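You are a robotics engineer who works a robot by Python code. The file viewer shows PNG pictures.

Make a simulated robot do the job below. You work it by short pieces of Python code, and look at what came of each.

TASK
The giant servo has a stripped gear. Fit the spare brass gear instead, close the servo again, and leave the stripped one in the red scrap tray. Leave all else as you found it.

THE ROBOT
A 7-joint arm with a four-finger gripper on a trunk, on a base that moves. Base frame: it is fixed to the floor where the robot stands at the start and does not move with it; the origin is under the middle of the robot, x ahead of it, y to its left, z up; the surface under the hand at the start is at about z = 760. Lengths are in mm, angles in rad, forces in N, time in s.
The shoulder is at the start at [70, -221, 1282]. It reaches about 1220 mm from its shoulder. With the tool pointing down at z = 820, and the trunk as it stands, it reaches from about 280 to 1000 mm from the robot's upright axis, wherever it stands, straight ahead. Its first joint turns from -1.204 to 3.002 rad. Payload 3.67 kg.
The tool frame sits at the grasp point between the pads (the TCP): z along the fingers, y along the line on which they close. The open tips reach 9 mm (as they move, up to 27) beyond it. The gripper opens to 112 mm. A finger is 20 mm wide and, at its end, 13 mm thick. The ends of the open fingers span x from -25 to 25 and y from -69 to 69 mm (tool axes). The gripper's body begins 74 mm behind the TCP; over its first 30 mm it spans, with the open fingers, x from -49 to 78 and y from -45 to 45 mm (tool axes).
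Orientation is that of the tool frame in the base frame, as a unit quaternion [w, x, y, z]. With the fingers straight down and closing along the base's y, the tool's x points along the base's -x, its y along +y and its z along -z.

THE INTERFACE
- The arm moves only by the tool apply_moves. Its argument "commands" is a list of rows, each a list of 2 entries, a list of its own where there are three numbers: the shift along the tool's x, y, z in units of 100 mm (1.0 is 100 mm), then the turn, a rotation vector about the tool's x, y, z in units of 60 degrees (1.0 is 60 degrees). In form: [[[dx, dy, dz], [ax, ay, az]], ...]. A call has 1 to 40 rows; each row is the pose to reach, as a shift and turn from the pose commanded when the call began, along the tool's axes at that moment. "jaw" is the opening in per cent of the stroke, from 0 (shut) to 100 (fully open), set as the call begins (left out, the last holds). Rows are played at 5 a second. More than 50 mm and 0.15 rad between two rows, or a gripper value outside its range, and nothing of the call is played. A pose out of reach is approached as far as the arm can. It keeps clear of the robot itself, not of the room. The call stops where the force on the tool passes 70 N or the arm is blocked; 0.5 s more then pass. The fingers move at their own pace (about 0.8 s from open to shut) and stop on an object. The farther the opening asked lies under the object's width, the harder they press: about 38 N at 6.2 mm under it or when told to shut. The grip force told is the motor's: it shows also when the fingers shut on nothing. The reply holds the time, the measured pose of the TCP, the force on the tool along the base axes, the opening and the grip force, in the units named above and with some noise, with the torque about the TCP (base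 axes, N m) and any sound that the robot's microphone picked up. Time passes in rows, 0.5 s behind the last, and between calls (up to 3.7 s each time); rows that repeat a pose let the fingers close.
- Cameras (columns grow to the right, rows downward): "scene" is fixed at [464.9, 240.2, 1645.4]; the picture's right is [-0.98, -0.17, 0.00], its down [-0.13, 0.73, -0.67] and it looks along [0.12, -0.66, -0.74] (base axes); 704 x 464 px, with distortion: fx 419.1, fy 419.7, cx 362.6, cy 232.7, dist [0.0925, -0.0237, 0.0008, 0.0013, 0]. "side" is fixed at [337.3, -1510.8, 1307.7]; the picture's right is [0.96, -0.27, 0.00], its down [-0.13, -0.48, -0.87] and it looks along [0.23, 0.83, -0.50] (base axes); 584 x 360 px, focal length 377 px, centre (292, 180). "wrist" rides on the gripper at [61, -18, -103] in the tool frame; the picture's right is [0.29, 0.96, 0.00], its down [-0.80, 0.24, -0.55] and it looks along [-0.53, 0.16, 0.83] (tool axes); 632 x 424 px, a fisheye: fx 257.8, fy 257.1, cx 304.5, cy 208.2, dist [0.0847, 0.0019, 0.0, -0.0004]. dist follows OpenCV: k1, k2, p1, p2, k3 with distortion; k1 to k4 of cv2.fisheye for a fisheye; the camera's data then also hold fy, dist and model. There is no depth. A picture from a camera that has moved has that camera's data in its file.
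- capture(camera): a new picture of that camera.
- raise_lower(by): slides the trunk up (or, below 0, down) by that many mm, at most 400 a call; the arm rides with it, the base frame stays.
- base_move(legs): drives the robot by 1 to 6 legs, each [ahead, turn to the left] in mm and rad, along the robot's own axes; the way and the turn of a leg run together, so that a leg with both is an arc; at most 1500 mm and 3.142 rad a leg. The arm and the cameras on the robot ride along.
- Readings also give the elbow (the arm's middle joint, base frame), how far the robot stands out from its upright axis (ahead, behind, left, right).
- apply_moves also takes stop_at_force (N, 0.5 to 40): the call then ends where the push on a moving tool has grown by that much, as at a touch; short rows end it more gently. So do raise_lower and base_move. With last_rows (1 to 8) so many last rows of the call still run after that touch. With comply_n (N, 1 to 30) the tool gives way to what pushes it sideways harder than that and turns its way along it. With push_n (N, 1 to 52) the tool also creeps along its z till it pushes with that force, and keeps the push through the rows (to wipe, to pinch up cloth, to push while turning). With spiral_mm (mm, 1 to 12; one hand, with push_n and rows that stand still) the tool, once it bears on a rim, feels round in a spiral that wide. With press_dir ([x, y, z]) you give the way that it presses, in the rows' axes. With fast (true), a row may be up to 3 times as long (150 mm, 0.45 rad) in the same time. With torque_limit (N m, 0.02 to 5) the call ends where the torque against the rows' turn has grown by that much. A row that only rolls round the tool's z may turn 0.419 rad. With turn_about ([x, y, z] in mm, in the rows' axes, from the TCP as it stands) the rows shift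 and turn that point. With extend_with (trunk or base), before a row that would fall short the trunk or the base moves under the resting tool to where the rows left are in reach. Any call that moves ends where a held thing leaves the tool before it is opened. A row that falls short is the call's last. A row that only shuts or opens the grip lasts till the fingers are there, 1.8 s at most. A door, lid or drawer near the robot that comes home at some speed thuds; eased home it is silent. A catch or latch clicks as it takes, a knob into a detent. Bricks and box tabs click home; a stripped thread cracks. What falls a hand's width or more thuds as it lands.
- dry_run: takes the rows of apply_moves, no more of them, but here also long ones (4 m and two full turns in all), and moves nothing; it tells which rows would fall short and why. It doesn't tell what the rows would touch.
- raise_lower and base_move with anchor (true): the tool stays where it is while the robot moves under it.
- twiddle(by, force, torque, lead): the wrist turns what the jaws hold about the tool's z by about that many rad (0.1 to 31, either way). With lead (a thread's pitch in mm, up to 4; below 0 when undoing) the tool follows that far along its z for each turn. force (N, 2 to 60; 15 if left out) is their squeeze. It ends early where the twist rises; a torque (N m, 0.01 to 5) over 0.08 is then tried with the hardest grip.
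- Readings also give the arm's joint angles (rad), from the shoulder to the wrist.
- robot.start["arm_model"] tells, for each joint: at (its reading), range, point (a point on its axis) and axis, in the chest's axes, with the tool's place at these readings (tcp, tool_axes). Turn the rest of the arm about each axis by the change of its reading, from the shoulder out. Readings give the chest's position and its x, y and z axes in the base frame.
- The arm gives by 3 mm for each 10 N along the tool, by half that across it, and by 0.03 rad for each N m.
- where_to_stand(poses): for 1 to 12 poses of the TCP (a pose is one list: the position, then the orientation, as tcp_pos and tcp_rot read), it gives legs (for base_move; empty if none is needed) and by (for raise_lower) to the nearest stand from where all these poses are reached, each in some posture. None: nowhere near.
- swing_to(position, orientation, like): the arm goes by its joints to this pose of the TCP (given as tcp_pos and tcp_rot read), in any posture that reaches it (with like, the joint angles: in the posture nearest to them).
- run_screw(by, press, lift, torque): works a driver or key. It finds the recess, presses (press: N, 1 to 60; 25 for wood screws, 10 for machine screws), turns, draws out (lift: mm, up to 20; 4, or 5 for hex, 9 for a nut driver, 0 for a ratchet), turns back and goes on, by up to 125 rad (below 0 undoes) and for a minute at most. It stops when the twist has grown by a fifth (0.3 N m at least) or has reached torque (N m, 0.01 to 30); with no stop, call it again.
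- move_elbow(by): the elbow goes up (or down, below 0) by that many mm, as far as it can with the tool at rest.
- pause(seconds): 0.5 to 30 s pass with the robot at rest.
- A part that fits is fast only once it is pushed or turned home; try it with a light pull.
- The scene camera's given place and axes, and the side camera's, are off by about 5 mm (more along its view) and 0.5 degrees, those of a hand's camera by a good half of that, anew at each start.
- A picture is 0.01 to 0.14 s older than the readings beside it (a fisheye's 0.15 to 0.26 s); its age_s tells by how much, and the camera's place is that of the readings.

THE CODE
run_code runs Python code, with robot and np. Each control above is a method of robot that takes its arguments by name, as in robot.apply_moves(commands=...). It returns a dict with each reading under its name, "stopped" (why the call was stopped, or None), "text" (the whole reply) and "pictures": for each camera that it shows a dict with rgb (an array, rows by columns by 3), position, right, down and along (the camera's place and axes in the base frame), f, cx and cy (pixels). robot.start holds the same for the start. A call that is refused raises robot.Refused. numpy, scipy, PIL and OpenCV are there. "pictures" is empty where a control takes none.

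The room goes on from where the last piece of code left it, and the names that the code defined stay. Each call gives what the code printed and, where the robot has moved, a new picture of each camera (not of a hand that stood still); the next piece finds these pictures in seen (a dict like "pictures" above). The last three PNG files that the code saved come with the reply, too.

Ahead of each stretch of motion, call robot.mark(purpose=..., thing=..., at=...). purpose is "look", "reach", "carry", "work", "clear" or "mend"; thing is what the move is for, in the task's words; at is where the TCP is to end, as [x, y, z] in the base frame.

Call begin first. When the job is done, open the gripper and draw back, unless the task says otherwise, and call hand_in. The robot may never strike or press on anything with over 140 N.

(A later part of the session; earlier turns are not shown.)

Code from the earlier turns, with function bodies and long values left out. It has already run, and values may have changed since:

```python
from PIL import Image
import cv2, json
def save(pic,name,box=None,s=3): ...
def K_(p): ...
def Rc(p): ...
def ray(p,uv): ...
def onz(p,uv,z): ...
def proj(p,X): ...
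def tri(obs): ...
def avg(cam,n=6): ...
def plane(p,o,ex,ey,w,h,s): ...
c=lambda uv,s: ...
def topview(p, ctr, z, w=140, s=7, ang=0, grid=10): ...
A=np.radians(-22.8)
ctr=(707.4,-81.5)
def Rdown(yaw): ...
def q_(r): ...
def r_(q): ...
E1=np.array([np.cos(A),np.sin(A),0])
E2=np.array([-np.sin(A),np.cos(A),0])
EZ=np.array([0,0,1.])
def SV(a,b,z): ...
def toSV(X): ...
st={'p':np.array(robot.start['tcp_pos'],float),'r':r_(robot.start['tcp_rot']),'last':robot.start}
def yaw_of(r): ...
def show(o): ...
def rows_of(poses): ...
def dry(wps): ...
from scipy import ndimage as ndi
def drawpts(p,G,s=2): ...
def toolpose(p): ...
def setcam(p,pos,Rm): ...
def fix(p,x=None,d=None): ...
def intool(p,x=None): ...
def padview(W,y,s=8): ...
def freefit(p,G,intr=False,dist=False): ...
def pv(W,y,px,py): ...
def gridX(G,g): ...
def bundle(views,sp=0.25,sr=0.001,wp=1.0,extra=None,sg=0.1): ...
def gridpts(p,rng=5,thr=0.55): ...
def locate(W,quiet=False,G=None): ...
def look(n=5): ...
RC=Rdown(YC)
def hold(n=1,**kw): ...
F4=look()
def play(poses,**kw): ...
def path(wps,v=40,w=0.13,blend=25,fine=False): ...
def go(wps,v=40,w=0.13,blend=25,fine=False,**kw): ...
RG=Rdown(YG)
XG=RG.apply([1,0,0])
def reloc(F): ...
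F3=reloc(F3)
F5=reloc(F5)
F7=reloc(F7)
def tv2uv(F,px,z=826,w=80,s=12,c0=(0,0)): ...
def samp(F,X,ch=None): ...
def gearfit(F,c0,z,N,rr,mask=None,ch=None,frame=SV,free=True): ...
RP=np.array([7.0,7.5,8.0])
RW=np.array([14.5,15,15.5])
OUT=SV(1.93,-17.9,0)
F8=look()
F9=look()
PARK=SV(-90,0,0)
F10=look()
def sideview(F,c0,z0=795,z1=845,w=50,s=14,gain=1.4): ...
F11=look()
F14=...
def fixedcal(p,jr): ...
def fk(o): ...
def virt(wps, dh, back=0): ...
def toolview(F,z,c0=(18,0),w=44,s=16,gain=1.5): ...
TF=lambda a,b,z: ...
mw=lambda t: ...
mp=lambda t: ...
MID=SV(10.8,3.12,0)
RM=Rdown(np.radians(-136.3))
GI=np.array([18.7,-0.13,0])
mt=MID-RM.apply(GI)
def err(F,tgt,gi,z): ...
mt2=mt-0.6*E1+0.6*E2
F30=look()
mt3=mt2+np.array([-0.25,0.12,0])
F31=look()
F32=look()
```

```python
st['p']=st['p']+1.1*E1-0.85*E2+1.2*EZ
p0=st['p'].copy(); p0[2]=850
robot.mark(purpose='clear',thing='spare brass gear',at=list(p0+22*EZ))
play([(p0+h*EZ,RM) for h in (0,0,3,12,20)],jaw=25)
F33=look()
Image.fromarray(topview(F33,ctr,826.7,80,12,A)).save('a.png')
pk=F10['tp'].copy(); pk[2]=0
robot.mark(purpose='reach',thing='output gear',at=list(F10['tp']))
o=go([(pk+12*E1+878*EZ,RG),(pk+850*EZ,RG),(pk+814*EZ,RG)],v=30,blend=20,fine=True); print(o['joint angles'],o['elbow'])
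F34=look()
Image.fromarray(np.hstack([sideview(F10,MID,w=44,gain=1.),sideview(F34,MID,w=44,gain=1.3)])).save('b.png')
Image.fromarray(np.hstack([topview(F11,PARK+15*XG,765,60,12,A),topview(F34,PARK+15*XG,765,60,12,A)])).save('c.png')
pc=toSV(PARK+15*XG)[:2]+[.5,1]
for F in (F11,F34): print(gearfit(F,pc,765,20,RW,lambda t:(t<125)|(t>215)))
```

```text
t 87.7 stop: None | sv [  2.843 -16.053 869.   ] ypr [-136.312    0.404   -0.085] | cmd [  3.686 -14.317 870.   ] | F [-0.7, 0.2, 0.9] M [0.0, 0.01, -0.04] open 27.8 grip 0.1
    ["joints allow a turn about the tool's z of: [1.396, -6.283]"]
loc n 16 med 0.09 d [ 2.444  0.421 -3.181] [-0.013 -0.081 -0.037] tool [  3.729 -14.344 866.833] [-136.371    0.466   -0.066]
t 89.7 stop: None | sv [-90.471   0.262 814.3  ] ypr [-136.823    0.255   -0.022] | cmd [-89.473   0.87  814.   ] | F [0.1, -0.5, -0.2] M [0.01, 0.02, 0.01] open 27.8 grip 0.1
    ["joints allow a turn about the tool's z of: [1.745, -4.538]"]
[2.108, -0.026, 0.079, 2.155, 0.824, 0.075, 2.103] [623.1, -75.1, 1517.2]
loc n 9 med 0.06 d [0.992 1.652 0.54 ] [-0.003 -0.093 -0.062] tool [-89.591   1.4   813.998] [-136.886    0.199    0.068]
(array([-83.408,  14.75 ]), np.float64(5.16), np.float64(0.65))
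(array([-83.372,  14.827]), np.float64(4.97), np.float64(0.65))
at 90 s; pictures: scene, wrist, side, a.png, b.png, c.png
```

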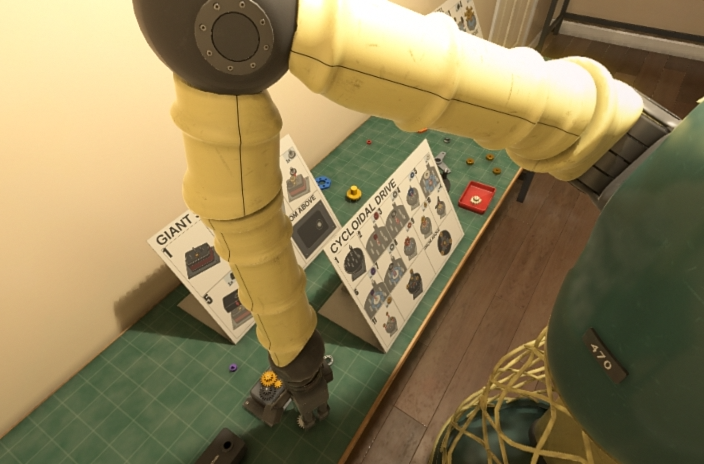

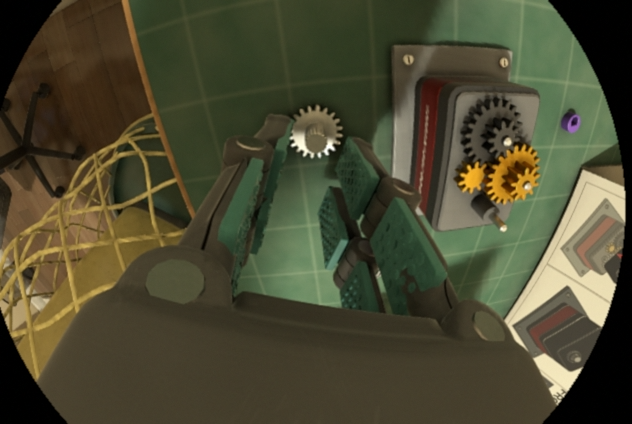

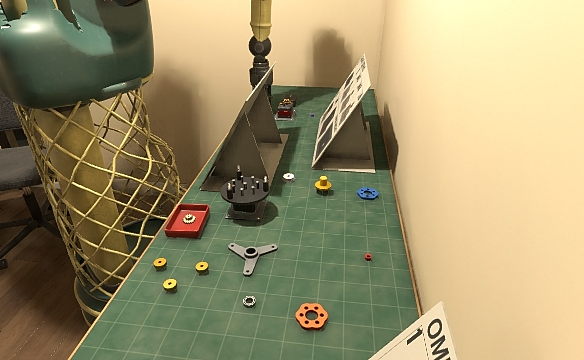

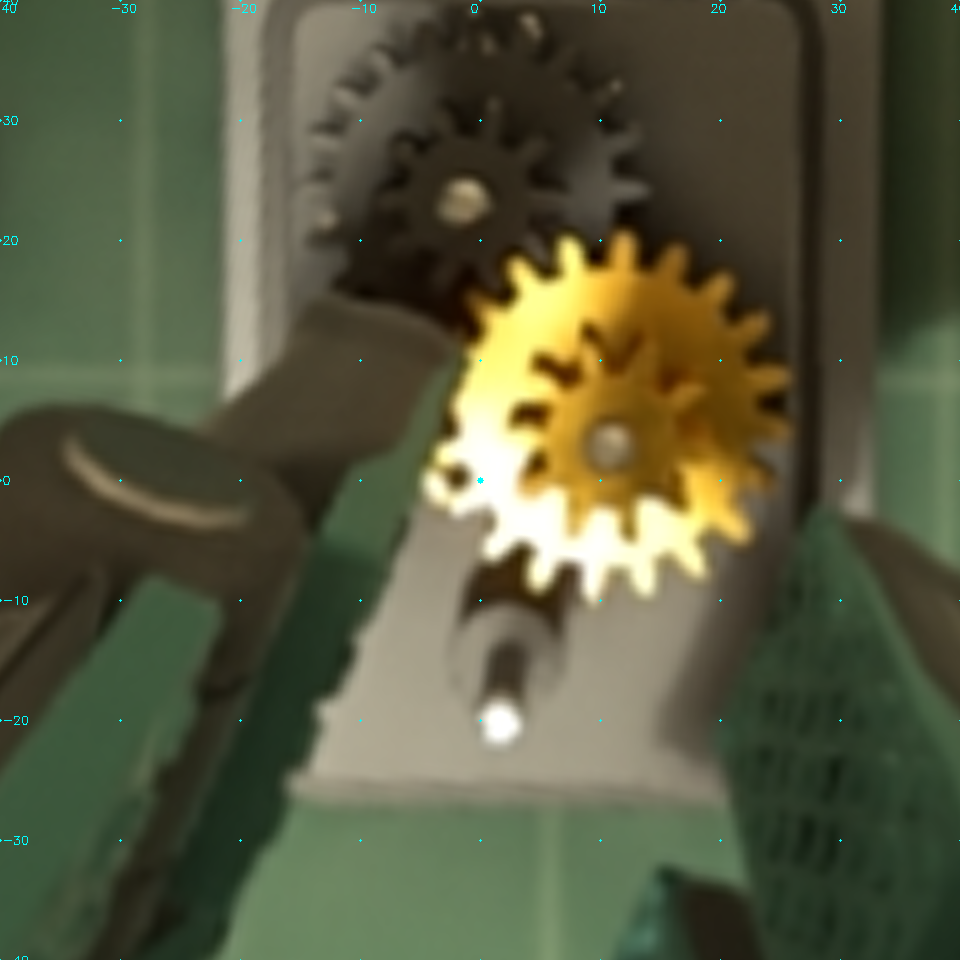

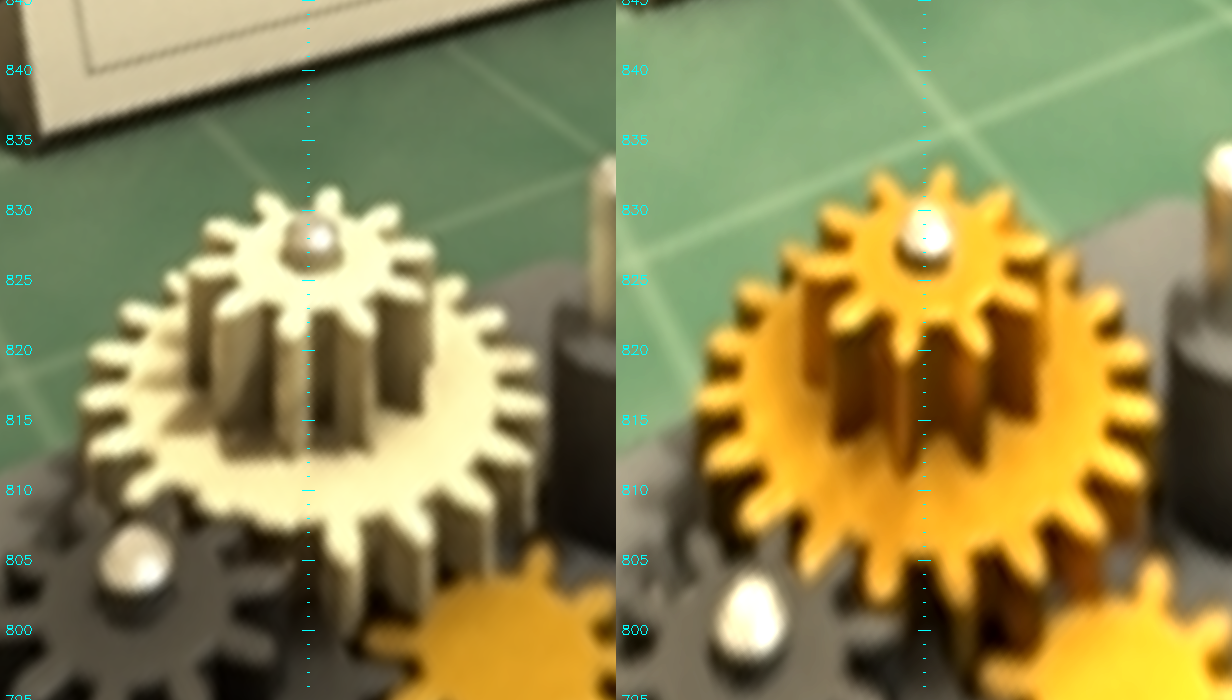

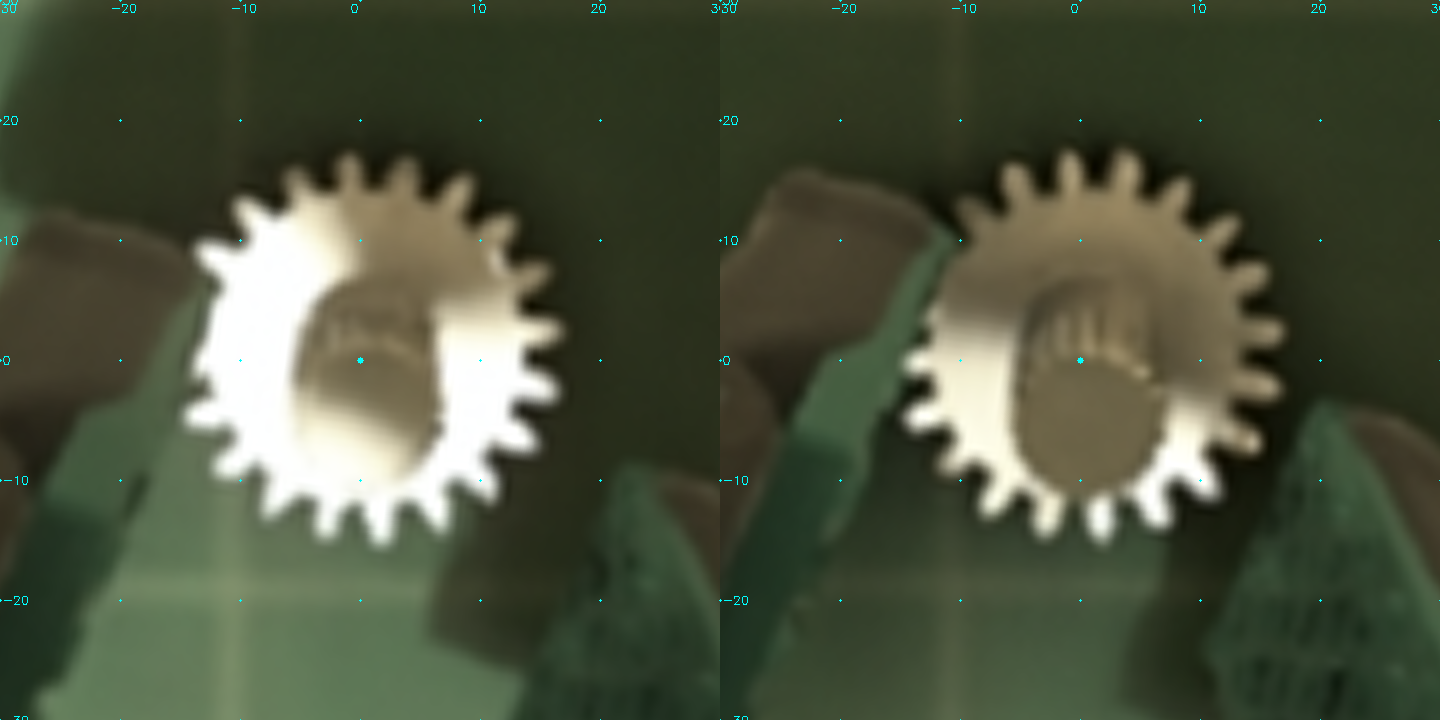

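```python
st['p']=F34['tp'].copy()
go([(pk+795.2*EZ,RG)],v=11)
o=hold(3,jaw=0)
F35=look()
def relshift(Fa,Fb,z,c0,box,s=16,w=44):
    a=toolview0(Fa,z,c0,w,s); b=toolview0(Fb,z,c0,w,s)
    x0,y0,x1,y1=box
    f=lambda im:ndi.gaussian_gradient_magnitude(np.log(im.astype(np.float32)[...,0]+15),3)
    a=f(a);b=f(b); m=cv2.matchTemplate(b[y0-30:y1+30,x0-30:x1+30],a[y0:y1,x0:x1],cv2.TM_CCOEFF_NORMED)
    y,x=np.unravel_index(m.argmax(),m.shape); return dict(dx=-(y-30)/s,dy=(x-30)/s,q=round(float(m.max()),2))
def toolview0(F,z,c0,w,s): return plane(intool(F['raw']),(c0[0]+w/2,c0[1]-w/2,z),(0,1,0),(-1,0,0),w,w,s)
print(relshift(F10,F35,30.2,(15,0),(170,70,540,190)),relshift(F10,F9,30.2,(15,0),(170,70,540,190)),relshift(F10,F8,30.2,(15,0),(170,70,540,190)))
print('at seat',F8['tr'].inv().apply(OUT+826.5*EZ-F8['tp']),'now',F35['tr'].inv().apply(SV(-83.38,14.8,765)-F35['tp']))
Image.fromarray(np.hstack([toolview(F10,30.2,(15,0)),toolview(F35,30.2,(15,0))])).save('a.png')
```

```text
t 90.6 stop: None | sv [-89.345  -0.35  794.5  ] ypr [-136.823    0.149   -0.064] | cmd [-89.473   0.87  795.2  ] | F [-0.8, -0.1, -0.5] M [0.02, -0.01, 0.0] open 27.8 grip 0.0
    ["joints allow a turn about the tool's z of: [1.745, -4.363]"]
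t 91.8 stop: None | sv [-89.122  -0.365 794.3  ] ypr [-136.823    0.149   -0.064] | cmd [-89.473   0.87  795.2  ] | F [0.0, -1.4, 0.2] M [0.0, 0.02, 0.02] open 11.8 grip 37.6
    ['mean force: [-0.14, 0.09, 0.68]', "joints allow a turn about the tool's z of: [1.745, -4.363]"]
loc n 5 med 0.11 d [3.316 1.5   0.356] [-0.154 -0.032  0.027] tool [-89.268   1.215 794.269] [-136.893    0.243    0.009]
{'dx': np.float64(-0.75), 'dy': np.float64(0.0625), 'q': 0.94} {'dx': np.float64(1.0625), 'dy': np.float64(-0.375), 'q': 0.34} {'dx': np.float64(0.8125), 'dy': np.float64(-0.1875), 'q': 0.49}
at seat [15.064 -0.004 30.317] now [14.681 -0.175 29.332]
at 92 s; pictures: scene, wrist, side, a.png
```

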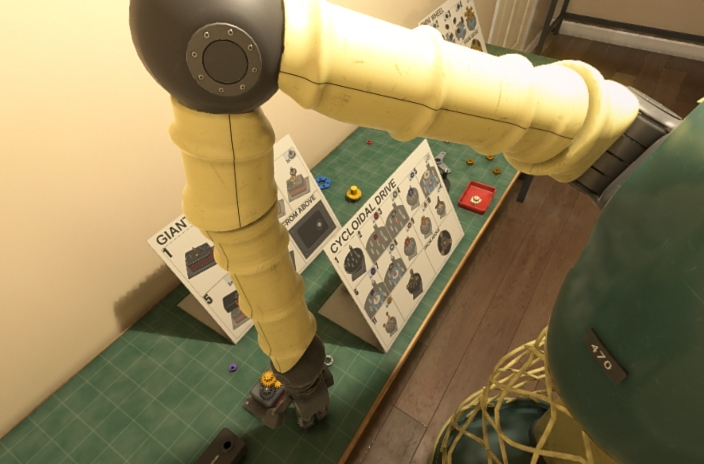

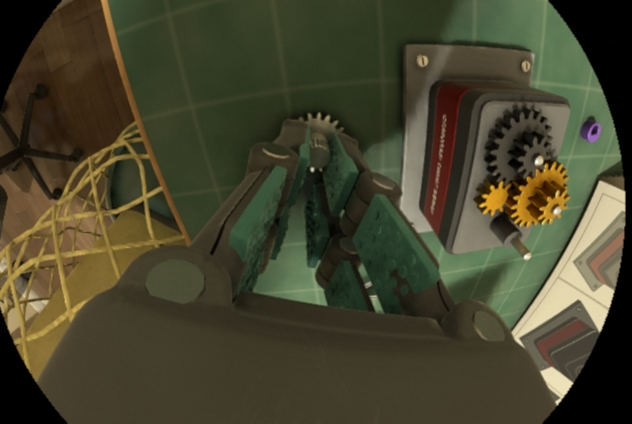

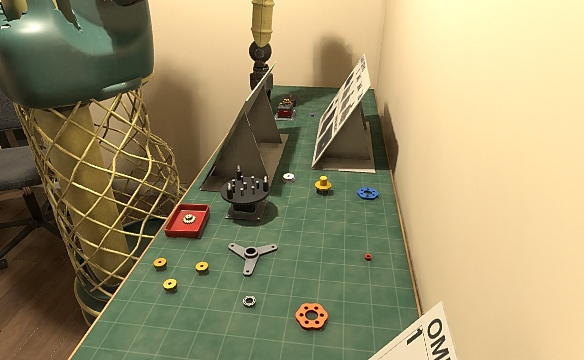

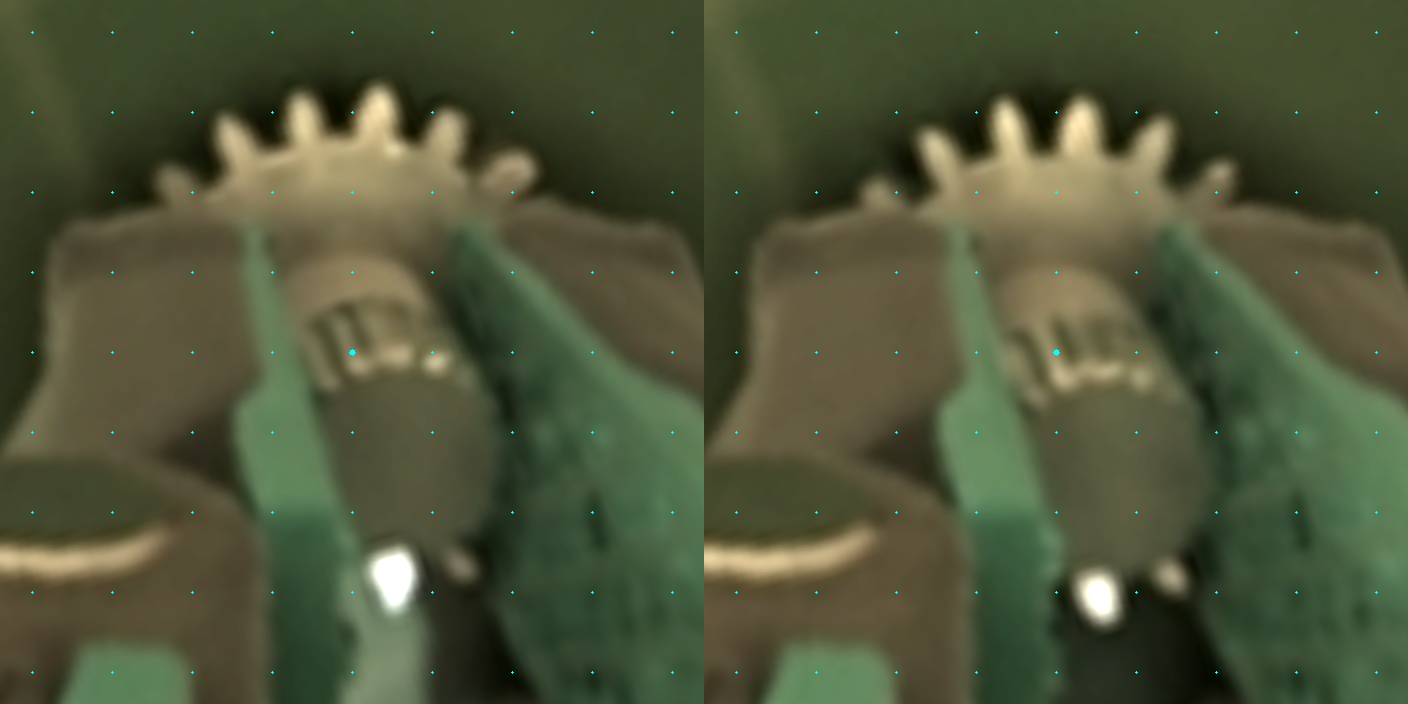

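```python
GO=np.array([14.52,-0.07,0]); RO=Rdown(np.radians(-137.3))
ot=OUT-RO.apply(GO)
robot.mark(purpose='carry',thing='output gear',at=list(ot+856*EZ))
o=go([(pk+860*EZ,RG),(pk+20*E1-6*E2+886*EZ,RG),(ot+886*EZ,RO),(ot+871.5*EZ,RO)],v=26,blend=14,fine=True)
F36=look()
print('bore bottom vs pin',err(F36,OUT,GO,36))
Image.fromarray(np.hstack([toolview(F35,29.4,(15,0)),toolview(F36,29.4,(15,0))])).save('a.png')
print(gearfit(F36,(10.8,3.1),826.7,10,RP,ch=(1,0,0)),gearfit(F36,(10.8,3.1),817.5,20,RW,lambda t:(t<170)|(t>310),ch=(1,0,-1)))
```

```text
t 94.3 stop: None | sv [ -2.911 -33.332 870.1  ] ypr [-137.333   -0.19     0.172] | cmd [ -4.028 -31.142 871.5  ] | F [-1.0, 0.0, -0.7] M [-0.03, 0.0, 0.01] open 11.8 grip 37.6
    ["joints allow a turn about the tool's z of: [1.396, -6.283]"]
loc n 18 med 0.06 d [2.529 1.019 0.041] [ 0.026 -0.003 -0.095] tool [ -3.515 -31.713 871.228] [-137.49    -0.091    0.194]
bore bottom vs pin [  0.643  -0.694 835.205]
(array([10.839,  2.984]), np.float64(30.65), np.float64(0.57)) (array([10.854,  2.832]), np.float64(12.96), np.float64(0.64))
at 94 s; pictures: scene, wrist, side, a.png
```

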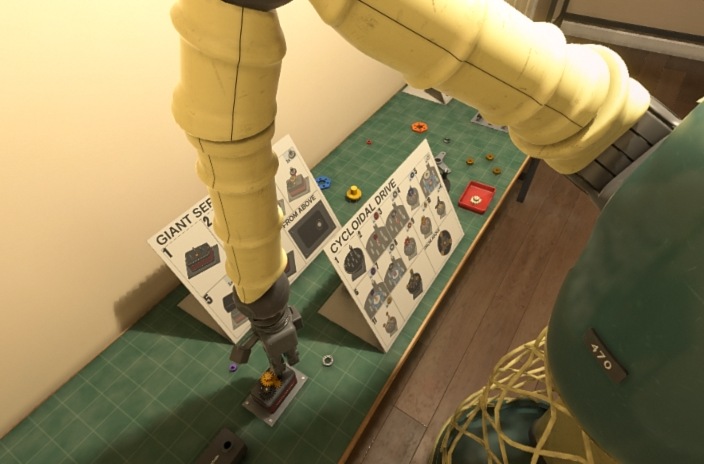

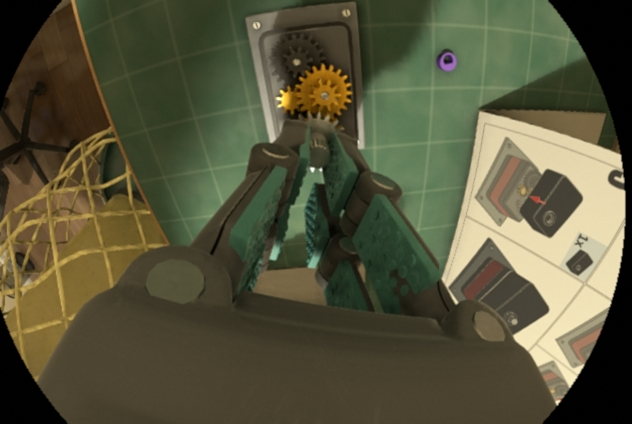

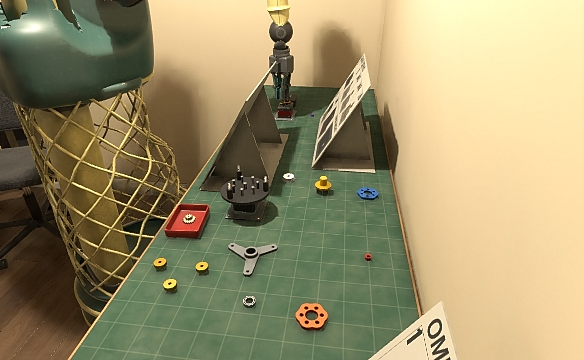

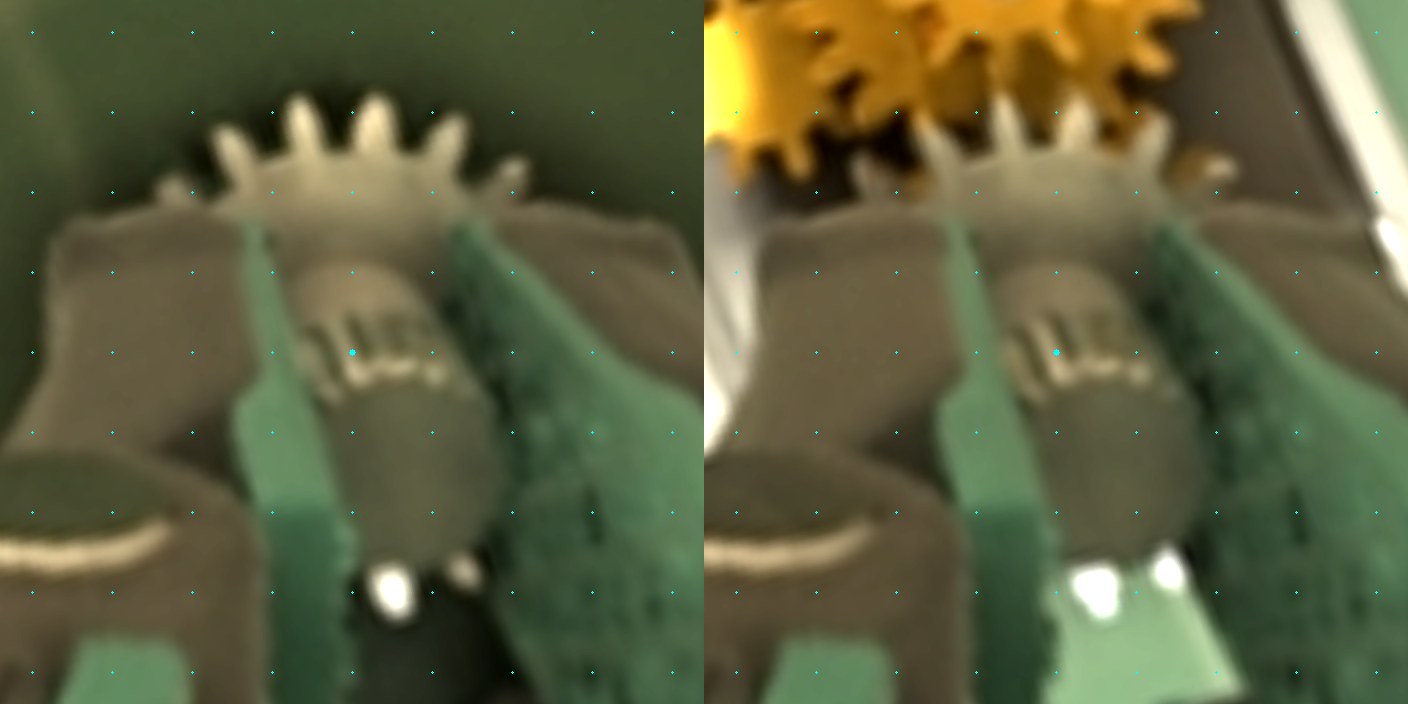

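```python
robot.mark(purpose='work',thing='output gear',at=list(ot+856*EZ))
ot2=ot-0.7*E1+0.7*E2
o=play([(ot2+z*EZ,RO) for z in (870.3,869,867.7,866.4,865,863.5,862,860.5,859,857.5,856.2,855.1,854.3,854)],stop_at_force=7)
F37=look()
print('bore bottom vs pin',err(F37,OUT,GO,36))
Image.fromarray(np.hstack([topview(F8,SV(5,-8,0),826.5,56,13,A),topview(F37,SV(5,-8,0),826.5,56,13,A)])).save('a.png')
```

```text
t 97.7 stop: stopped in row 14: the force on the tool changed by as much as was asked; the commanded pose now lies on the row's line, as far along as the tool got | sv [ -3.798 -32.512 855.6  ] ypr [-137.333   -0.19     0.172] | cmd [ -4.728 -30.442 855.595] | F [-1.0, 0.3, 1.8] M [0.03, -0.03, -0.03] open 11.8 grip 37.8
    ["joints allow a turn about the tool's z of: [1.396, -6.283]", "stopped in row 14: the force on the tool changed by as much as was asked; the commanded pose now lies on the row's line, as far along as the tool got"]
loc n 18 med 0.06 d [1.248 1.404 1.958] [ 0.076 -0.028 -0.015] tool [ -4.209 -31.052 855.85 ] [-137.453   -0.034    0.201]
bore bottom vs pin [ -0.04    0.001 819.841]
at 98 s; pictures: scene, wrist, side, a.png
```

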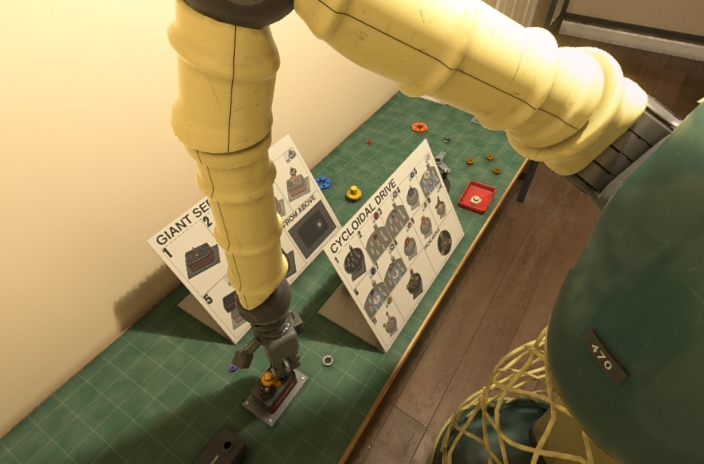

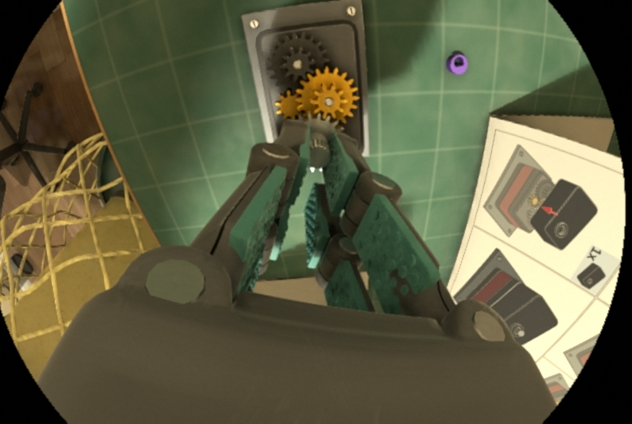

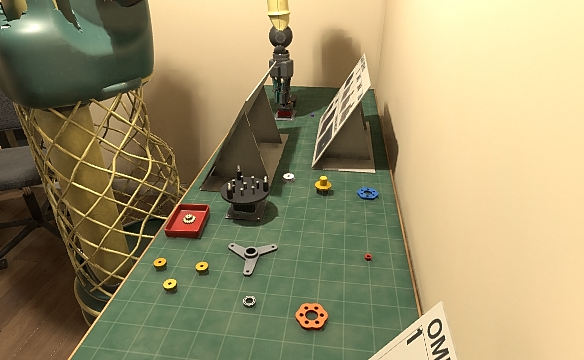

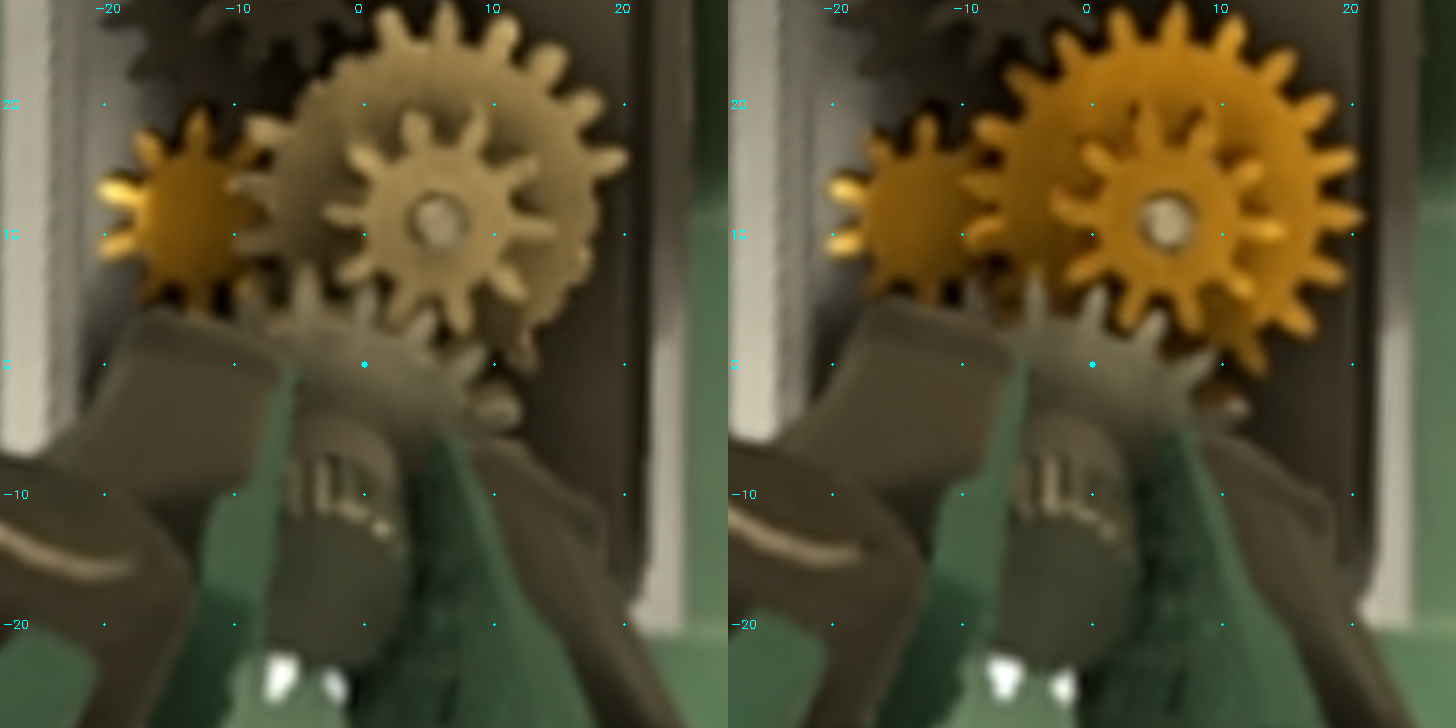

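```python
st['p']=F37['tp']-0.5*EZ
p0=F37['tp'].copy()
robot.mark(purpose='clear',thing='output gear',at=list(p0+28*EZ))
play([(p0+h*EZ,RO) for h in (0,0,3,15,27)],jaw=25)
F38=look()
Image.fromarray(np.hstack([topview(F7,ctr,826.5,80,9,A),topview(F38,ctr,826.5,80,9,A)])).save('a.png')
cp=F5['tp'].copy(); cp[2]=0
robot.mark(purpose='reach',thing='servo cover',at=list(F5['tp']))
o=go([(SV(0,20,892),Rdown(np.radians(-130))),(cp-10*E2+875*EZ,RC),(cp+825*EZ,RC)],v=34,blend=30,fine=True,jaw=64); print(o['joint angles'],o['elbow'])
F39=look()
Image.fromarray(np.hstack([topview(F5,cp,790,100,7,A),topview(F39,cp,790,100,7,A)])).save('b.png')
save(avg('scene'),'c.png',(240,350,315,430),12)
```

```text
t 100.0 stop: None | sv [ -4.607 -31.876 882.8  ] ypr [-137.291   -0.149    0.065] | cmd [ -4.209 -31.052 882.85 ] | F [-0.2, 0.8, -0.5] M [0.0, 0.02, 0.0] open 28.0 grip 0.2
    ["joints allow a turn about the tool's z of: [1.396, -6.283]"]
loc n 17 med 0.06 d [ 0.298 -0.27   0.44 ] [-0.048  0.002 -0.144] tool [ -4.569 -30.81  883.721] [-137.442   -0.068    0.175]
t 102.1 stop: None | sv [  6.55  150.606 825.1  ] ypr [-113.51     0.192    0.126] | cmd [  5.431 151.154 825.   ] | F [0.4, 0.3, 0.2] M [-0.01, 0.03, -0.02] open 71.5 grip 0.0
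    ["joints allow a turn about the tool's z of: [0.698, -6.283]"]
[2.059, -0.239, -0.087, 1.749, 0.565, -0.353, 2.091] [580.2, 13.9, 1485.6]
loc n 21 med 0.08 d [0.509 0.698 0.504] [ 0.042 -0.067 -0.08 ] tool [  5.906 151.955 826.455] [-113.596    0.082    0.254]
at 102 s; pictures: scene, wrist, side, a.png, b.png, c.png
```

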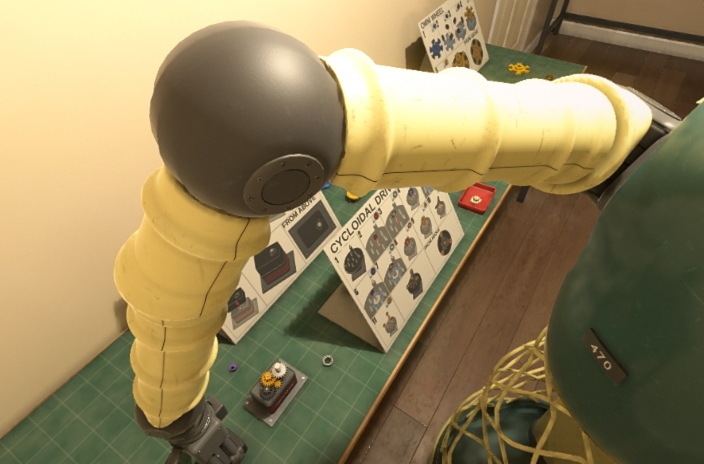

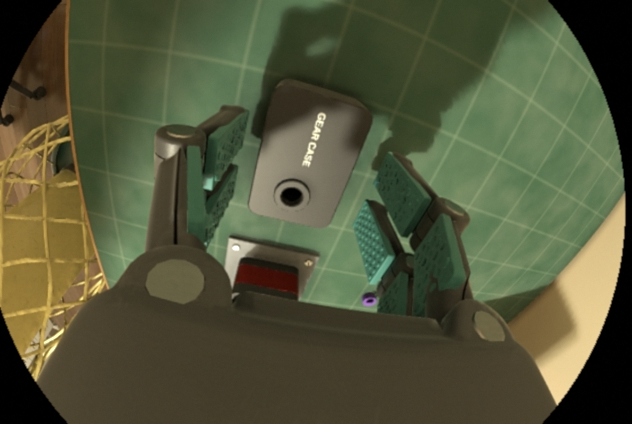

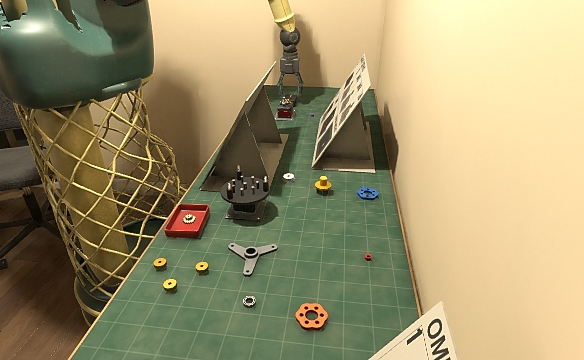

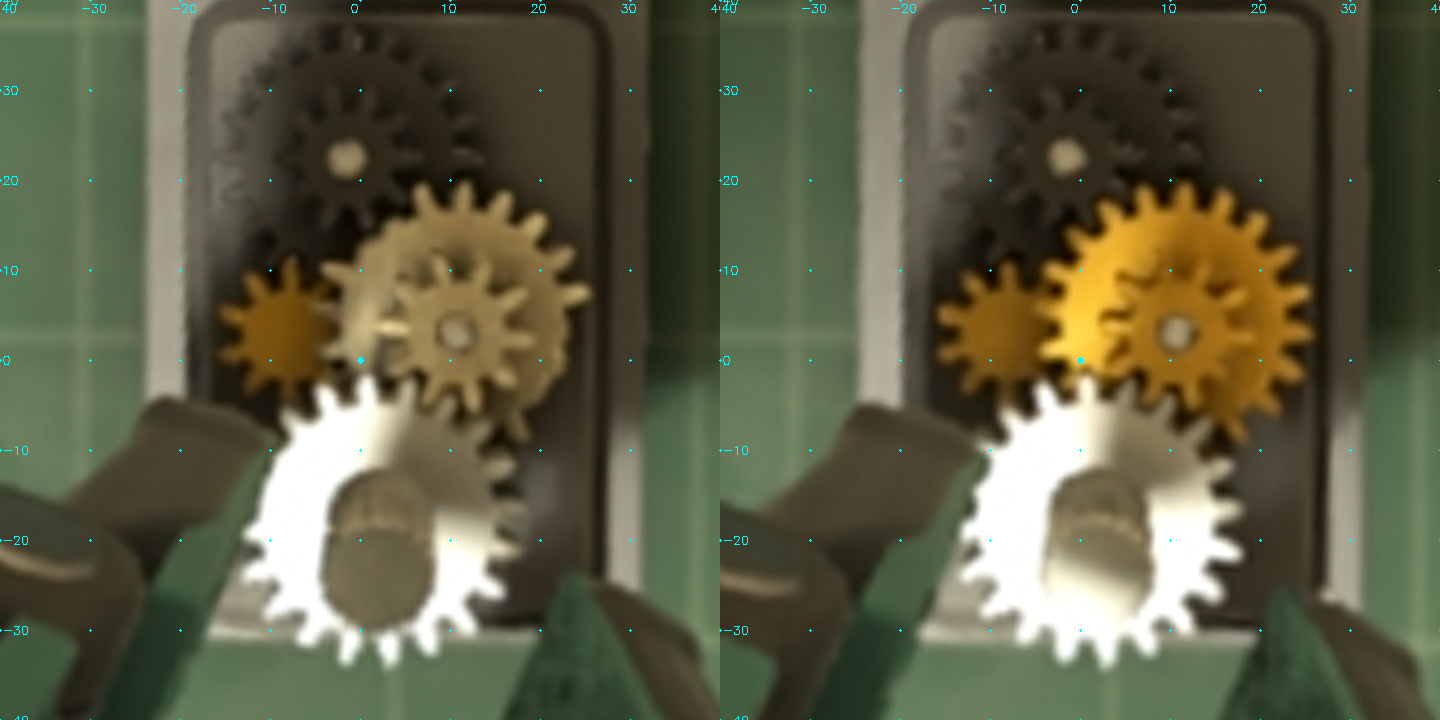

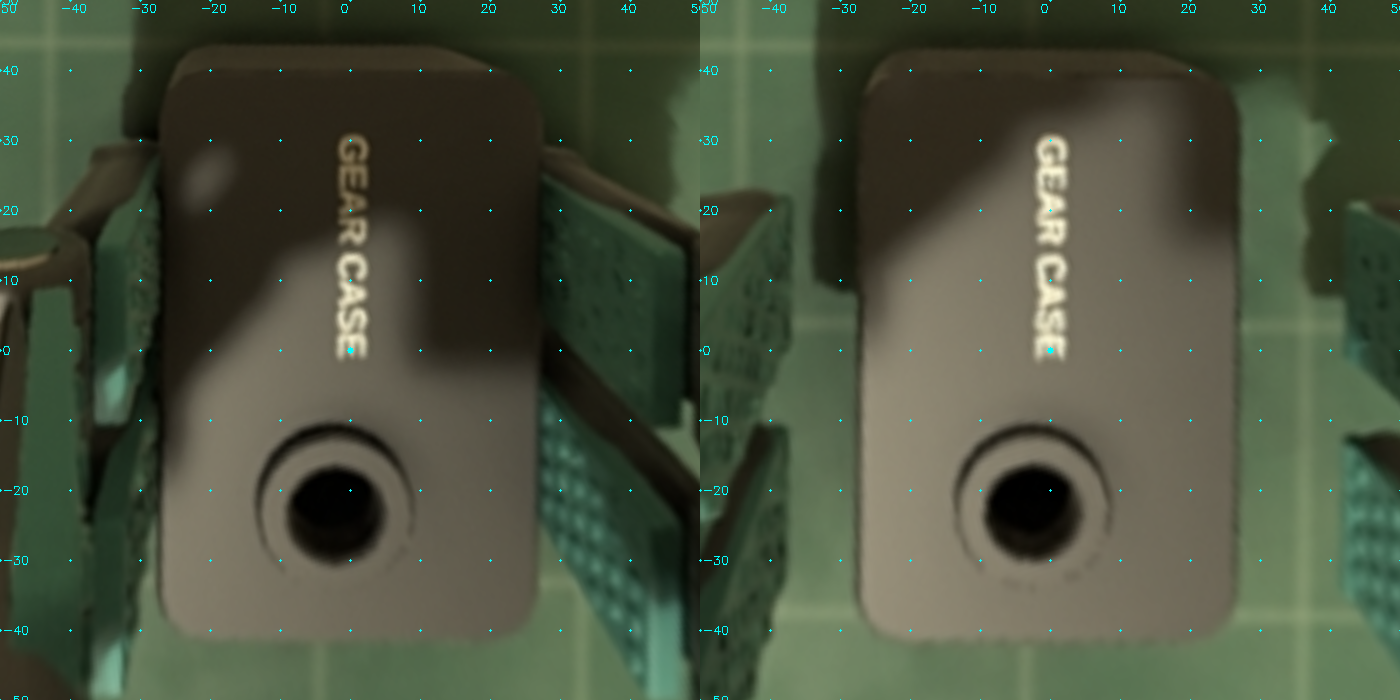

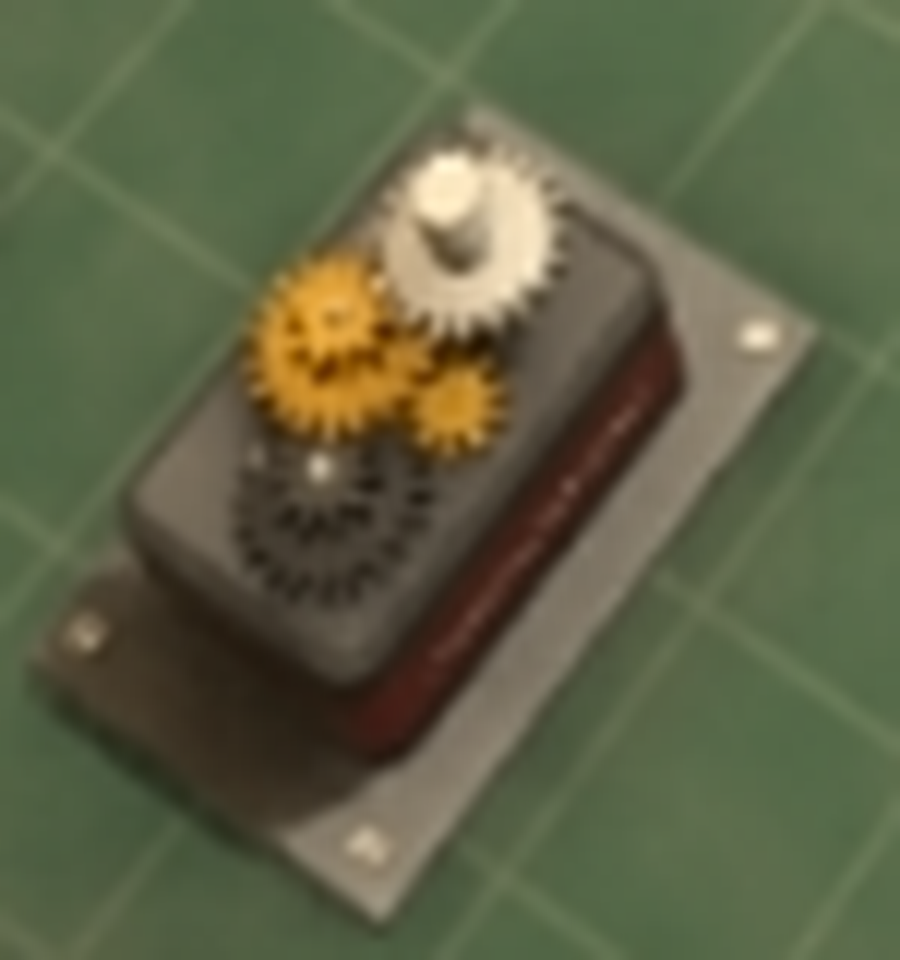

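```python
st['p']=F39['tp']-0.3*EZ; st['r']=Rdown(np.radians(-113.58))
go([(F5['tp']-0.15*E1,RC)],v=15)
o=hold(3,jaw=38)
F40=look()
def coverpose(Fa,Fb):
    s=8;w=90
    f=lambda F:np.log(toolview0(F,5.8,(0,0),w,s).astype(np.float32).mean(2)+15)
    a,b=f(Fa),f(Fb); a=a-ndi.gaussian_filter(a,8); b=b-ndi.gaussian_filter(b,8); out=[]
    for (x0,y0,x1,y1) in ((330,105,395,240),(330,240,395,380),(240,430,450,620)):
        m=cv2.matchTemplate(b[y0-24:y1+24,x0-24:x1+24],a[y0:y1,x0:x1],cv2.TM_CCOEFF_NORMED); y,x=np.unravel_index(m.argmax(),m.shape)
        dx=.5*(m[y,x-1]-m[y,x+1])/(m[y,x-1]-2*m[y,x]+m[y,x+1]);dy=.5*(m[y-1,x]-m[y+1,x])/(m[y-1,x]-2*m[y,x]+m[y+1,x])
        out.append((w/2-(y0+y1)/2/s,-(y+dy-24)/s,(x+dx-24)/s,m.max()))
    return np.array(out)
print(coverpose(F5,F40));print(coverpose(F5,F4));print(coverpose(F5,F3))
Image.fromarray(np.hstack([toolview0(F5,5.8,(0,0),100,7),toolview0(F40,5.8,(0,0),100,7)])).save('a.png')
```

```text
t 103.3 stop: None | sv [  4.802 148.57  794.9  ] ypr [-113.001    0.032    0.159] | cmd [  5.281 151.154 795.759] | F [0.1, 0.7, 0.1] M [-0.02, 0.0, 0.01] open 71.5 grip 0.1
    ["joints allow a turn about the tool's z of: [0.873, -6.283]"]
t 104.5 stop: None | sv [  5.025 148.555 794.8  ] ypr [-113.001    0.032    0.159] | cmd [  5.281 151.154 795.759] | F [0.4, -0.6, 0.4] M [0.01, 0.04, 0.01] open 54.7 grip 37.5
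    ['mean force: [0.17, -0.15, 0.18]', "joints allow a turn about the tool's z of: [0.873, -6.283]"]
loc n 22 med 0.08 d [ 0.682 -0.447 -0.258] [-0.001  0.009 -0.039] tool [  5.847 150.47  794.729] [-113.14     0.171    0.217]
[[ 23.438   0.161   0.198   0.97 ]
 [  6.25    0.014   0.153   0.98 ]
 [-20.625  -0.206   0.052   0.953]]
[[ 23.438  -0.001   0.005   0.995]
 [  6.25    0.001  -0.005   0.99 ]
 [-20.625  -0.045   0.001   0.898]]
[[ 23.438   0.006   0.001   0.995]
 [  6.25    0.017  -0.002   0.99 ]
 [-20.625   0.072  -0.01    0.686]]
at 105 s; pictures: scene, wrist, side, a.png
```

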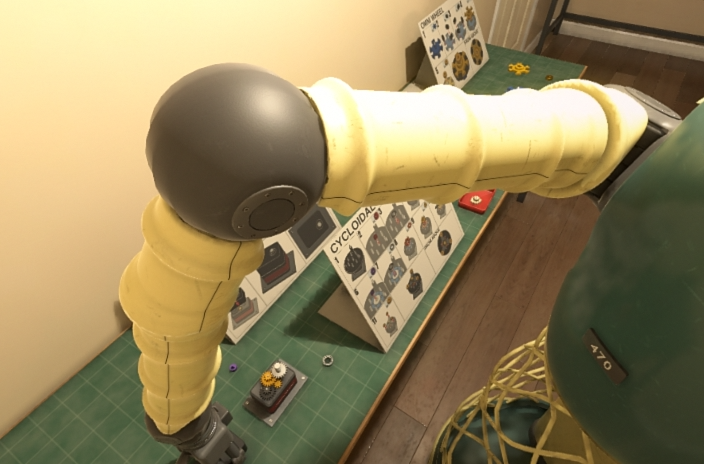

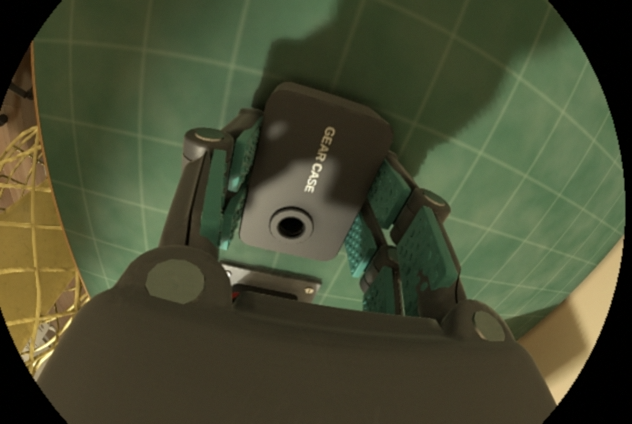

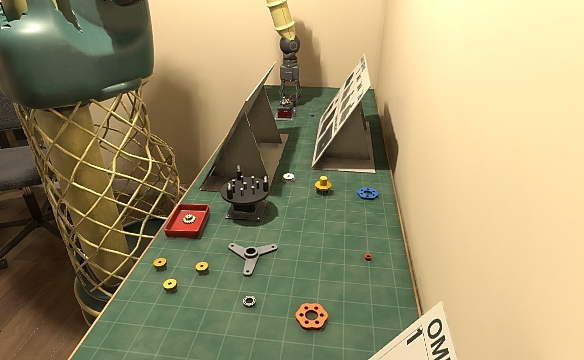

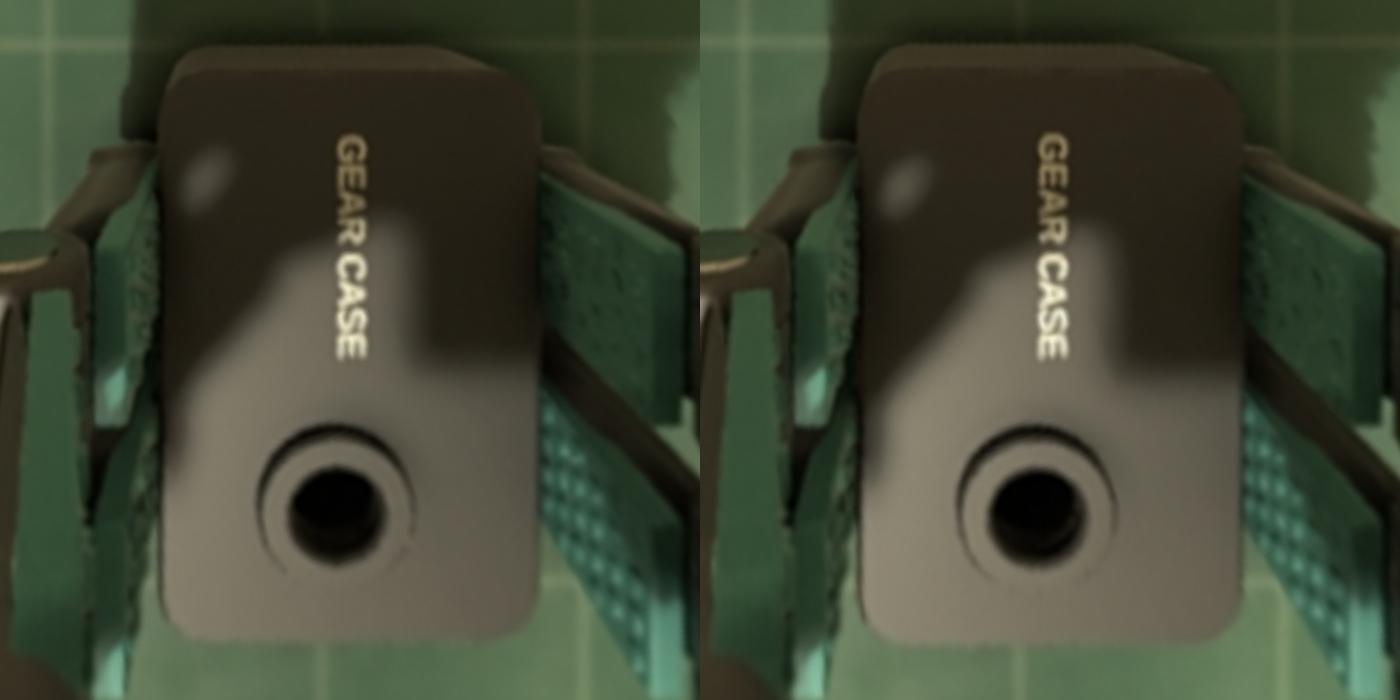

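```python
st['p']=F40['tp'].copy()
RK=Rdown(np.radians(-113.12))
CB=F3['tp']+F3['tr'].apply([0,0,37.3])      # a point on the cover's rim plane when shut
GC=np.array([0.45,-0.02,0]); CB0=np.r_[CB[:2],0]
ct=CB0-RK.apply(GC)
robot.mark(purpose='carry',thing='servo cover',at=list(ct+840*EZ))
p0=st['p'].copy(); p0[2]=0
o=go([(p0+860*EZ,RC),(p0-40*E2+900*EZ,RC),(ct+900*EZ,RK),(ct+876*EZ,RK)],v=30,blend=18,fine=True)
F41=look()
print('rim vs seat',err(F41,CB,GC,36.3)); print(coverpose(F40,F41))
```

```text
t 107.1 stop: None | sv [  4.657   1.307 876.8  ] ypr [-113.001    0.032    0.159] | cmd [  4.732   2.623 876.   ] | F [0.9, -0.2, -0.2] M [0.01, 0.01, 0.01] open 54.7 grip 37.9
    ["joints allow a turn about the tool's z of: [1.745, -6.283]"]
loc n 27 med 0.08 d [0.506 2.159 0.706] [-0.013 -0.033 -0.007] tool [  5.011   3.27  876.89 ] [-113.143    0.161    0.206]
rim vs seat [ 0.41   0.749 37.098]
[[ 23.438  -0.007   0.004   0.996]
 [  6.25    0.004  -0.008   0.989]
 [-20.625  -0.036  -0.009   0.902]]
at 107 s; pictures: scene, wrist, side
```

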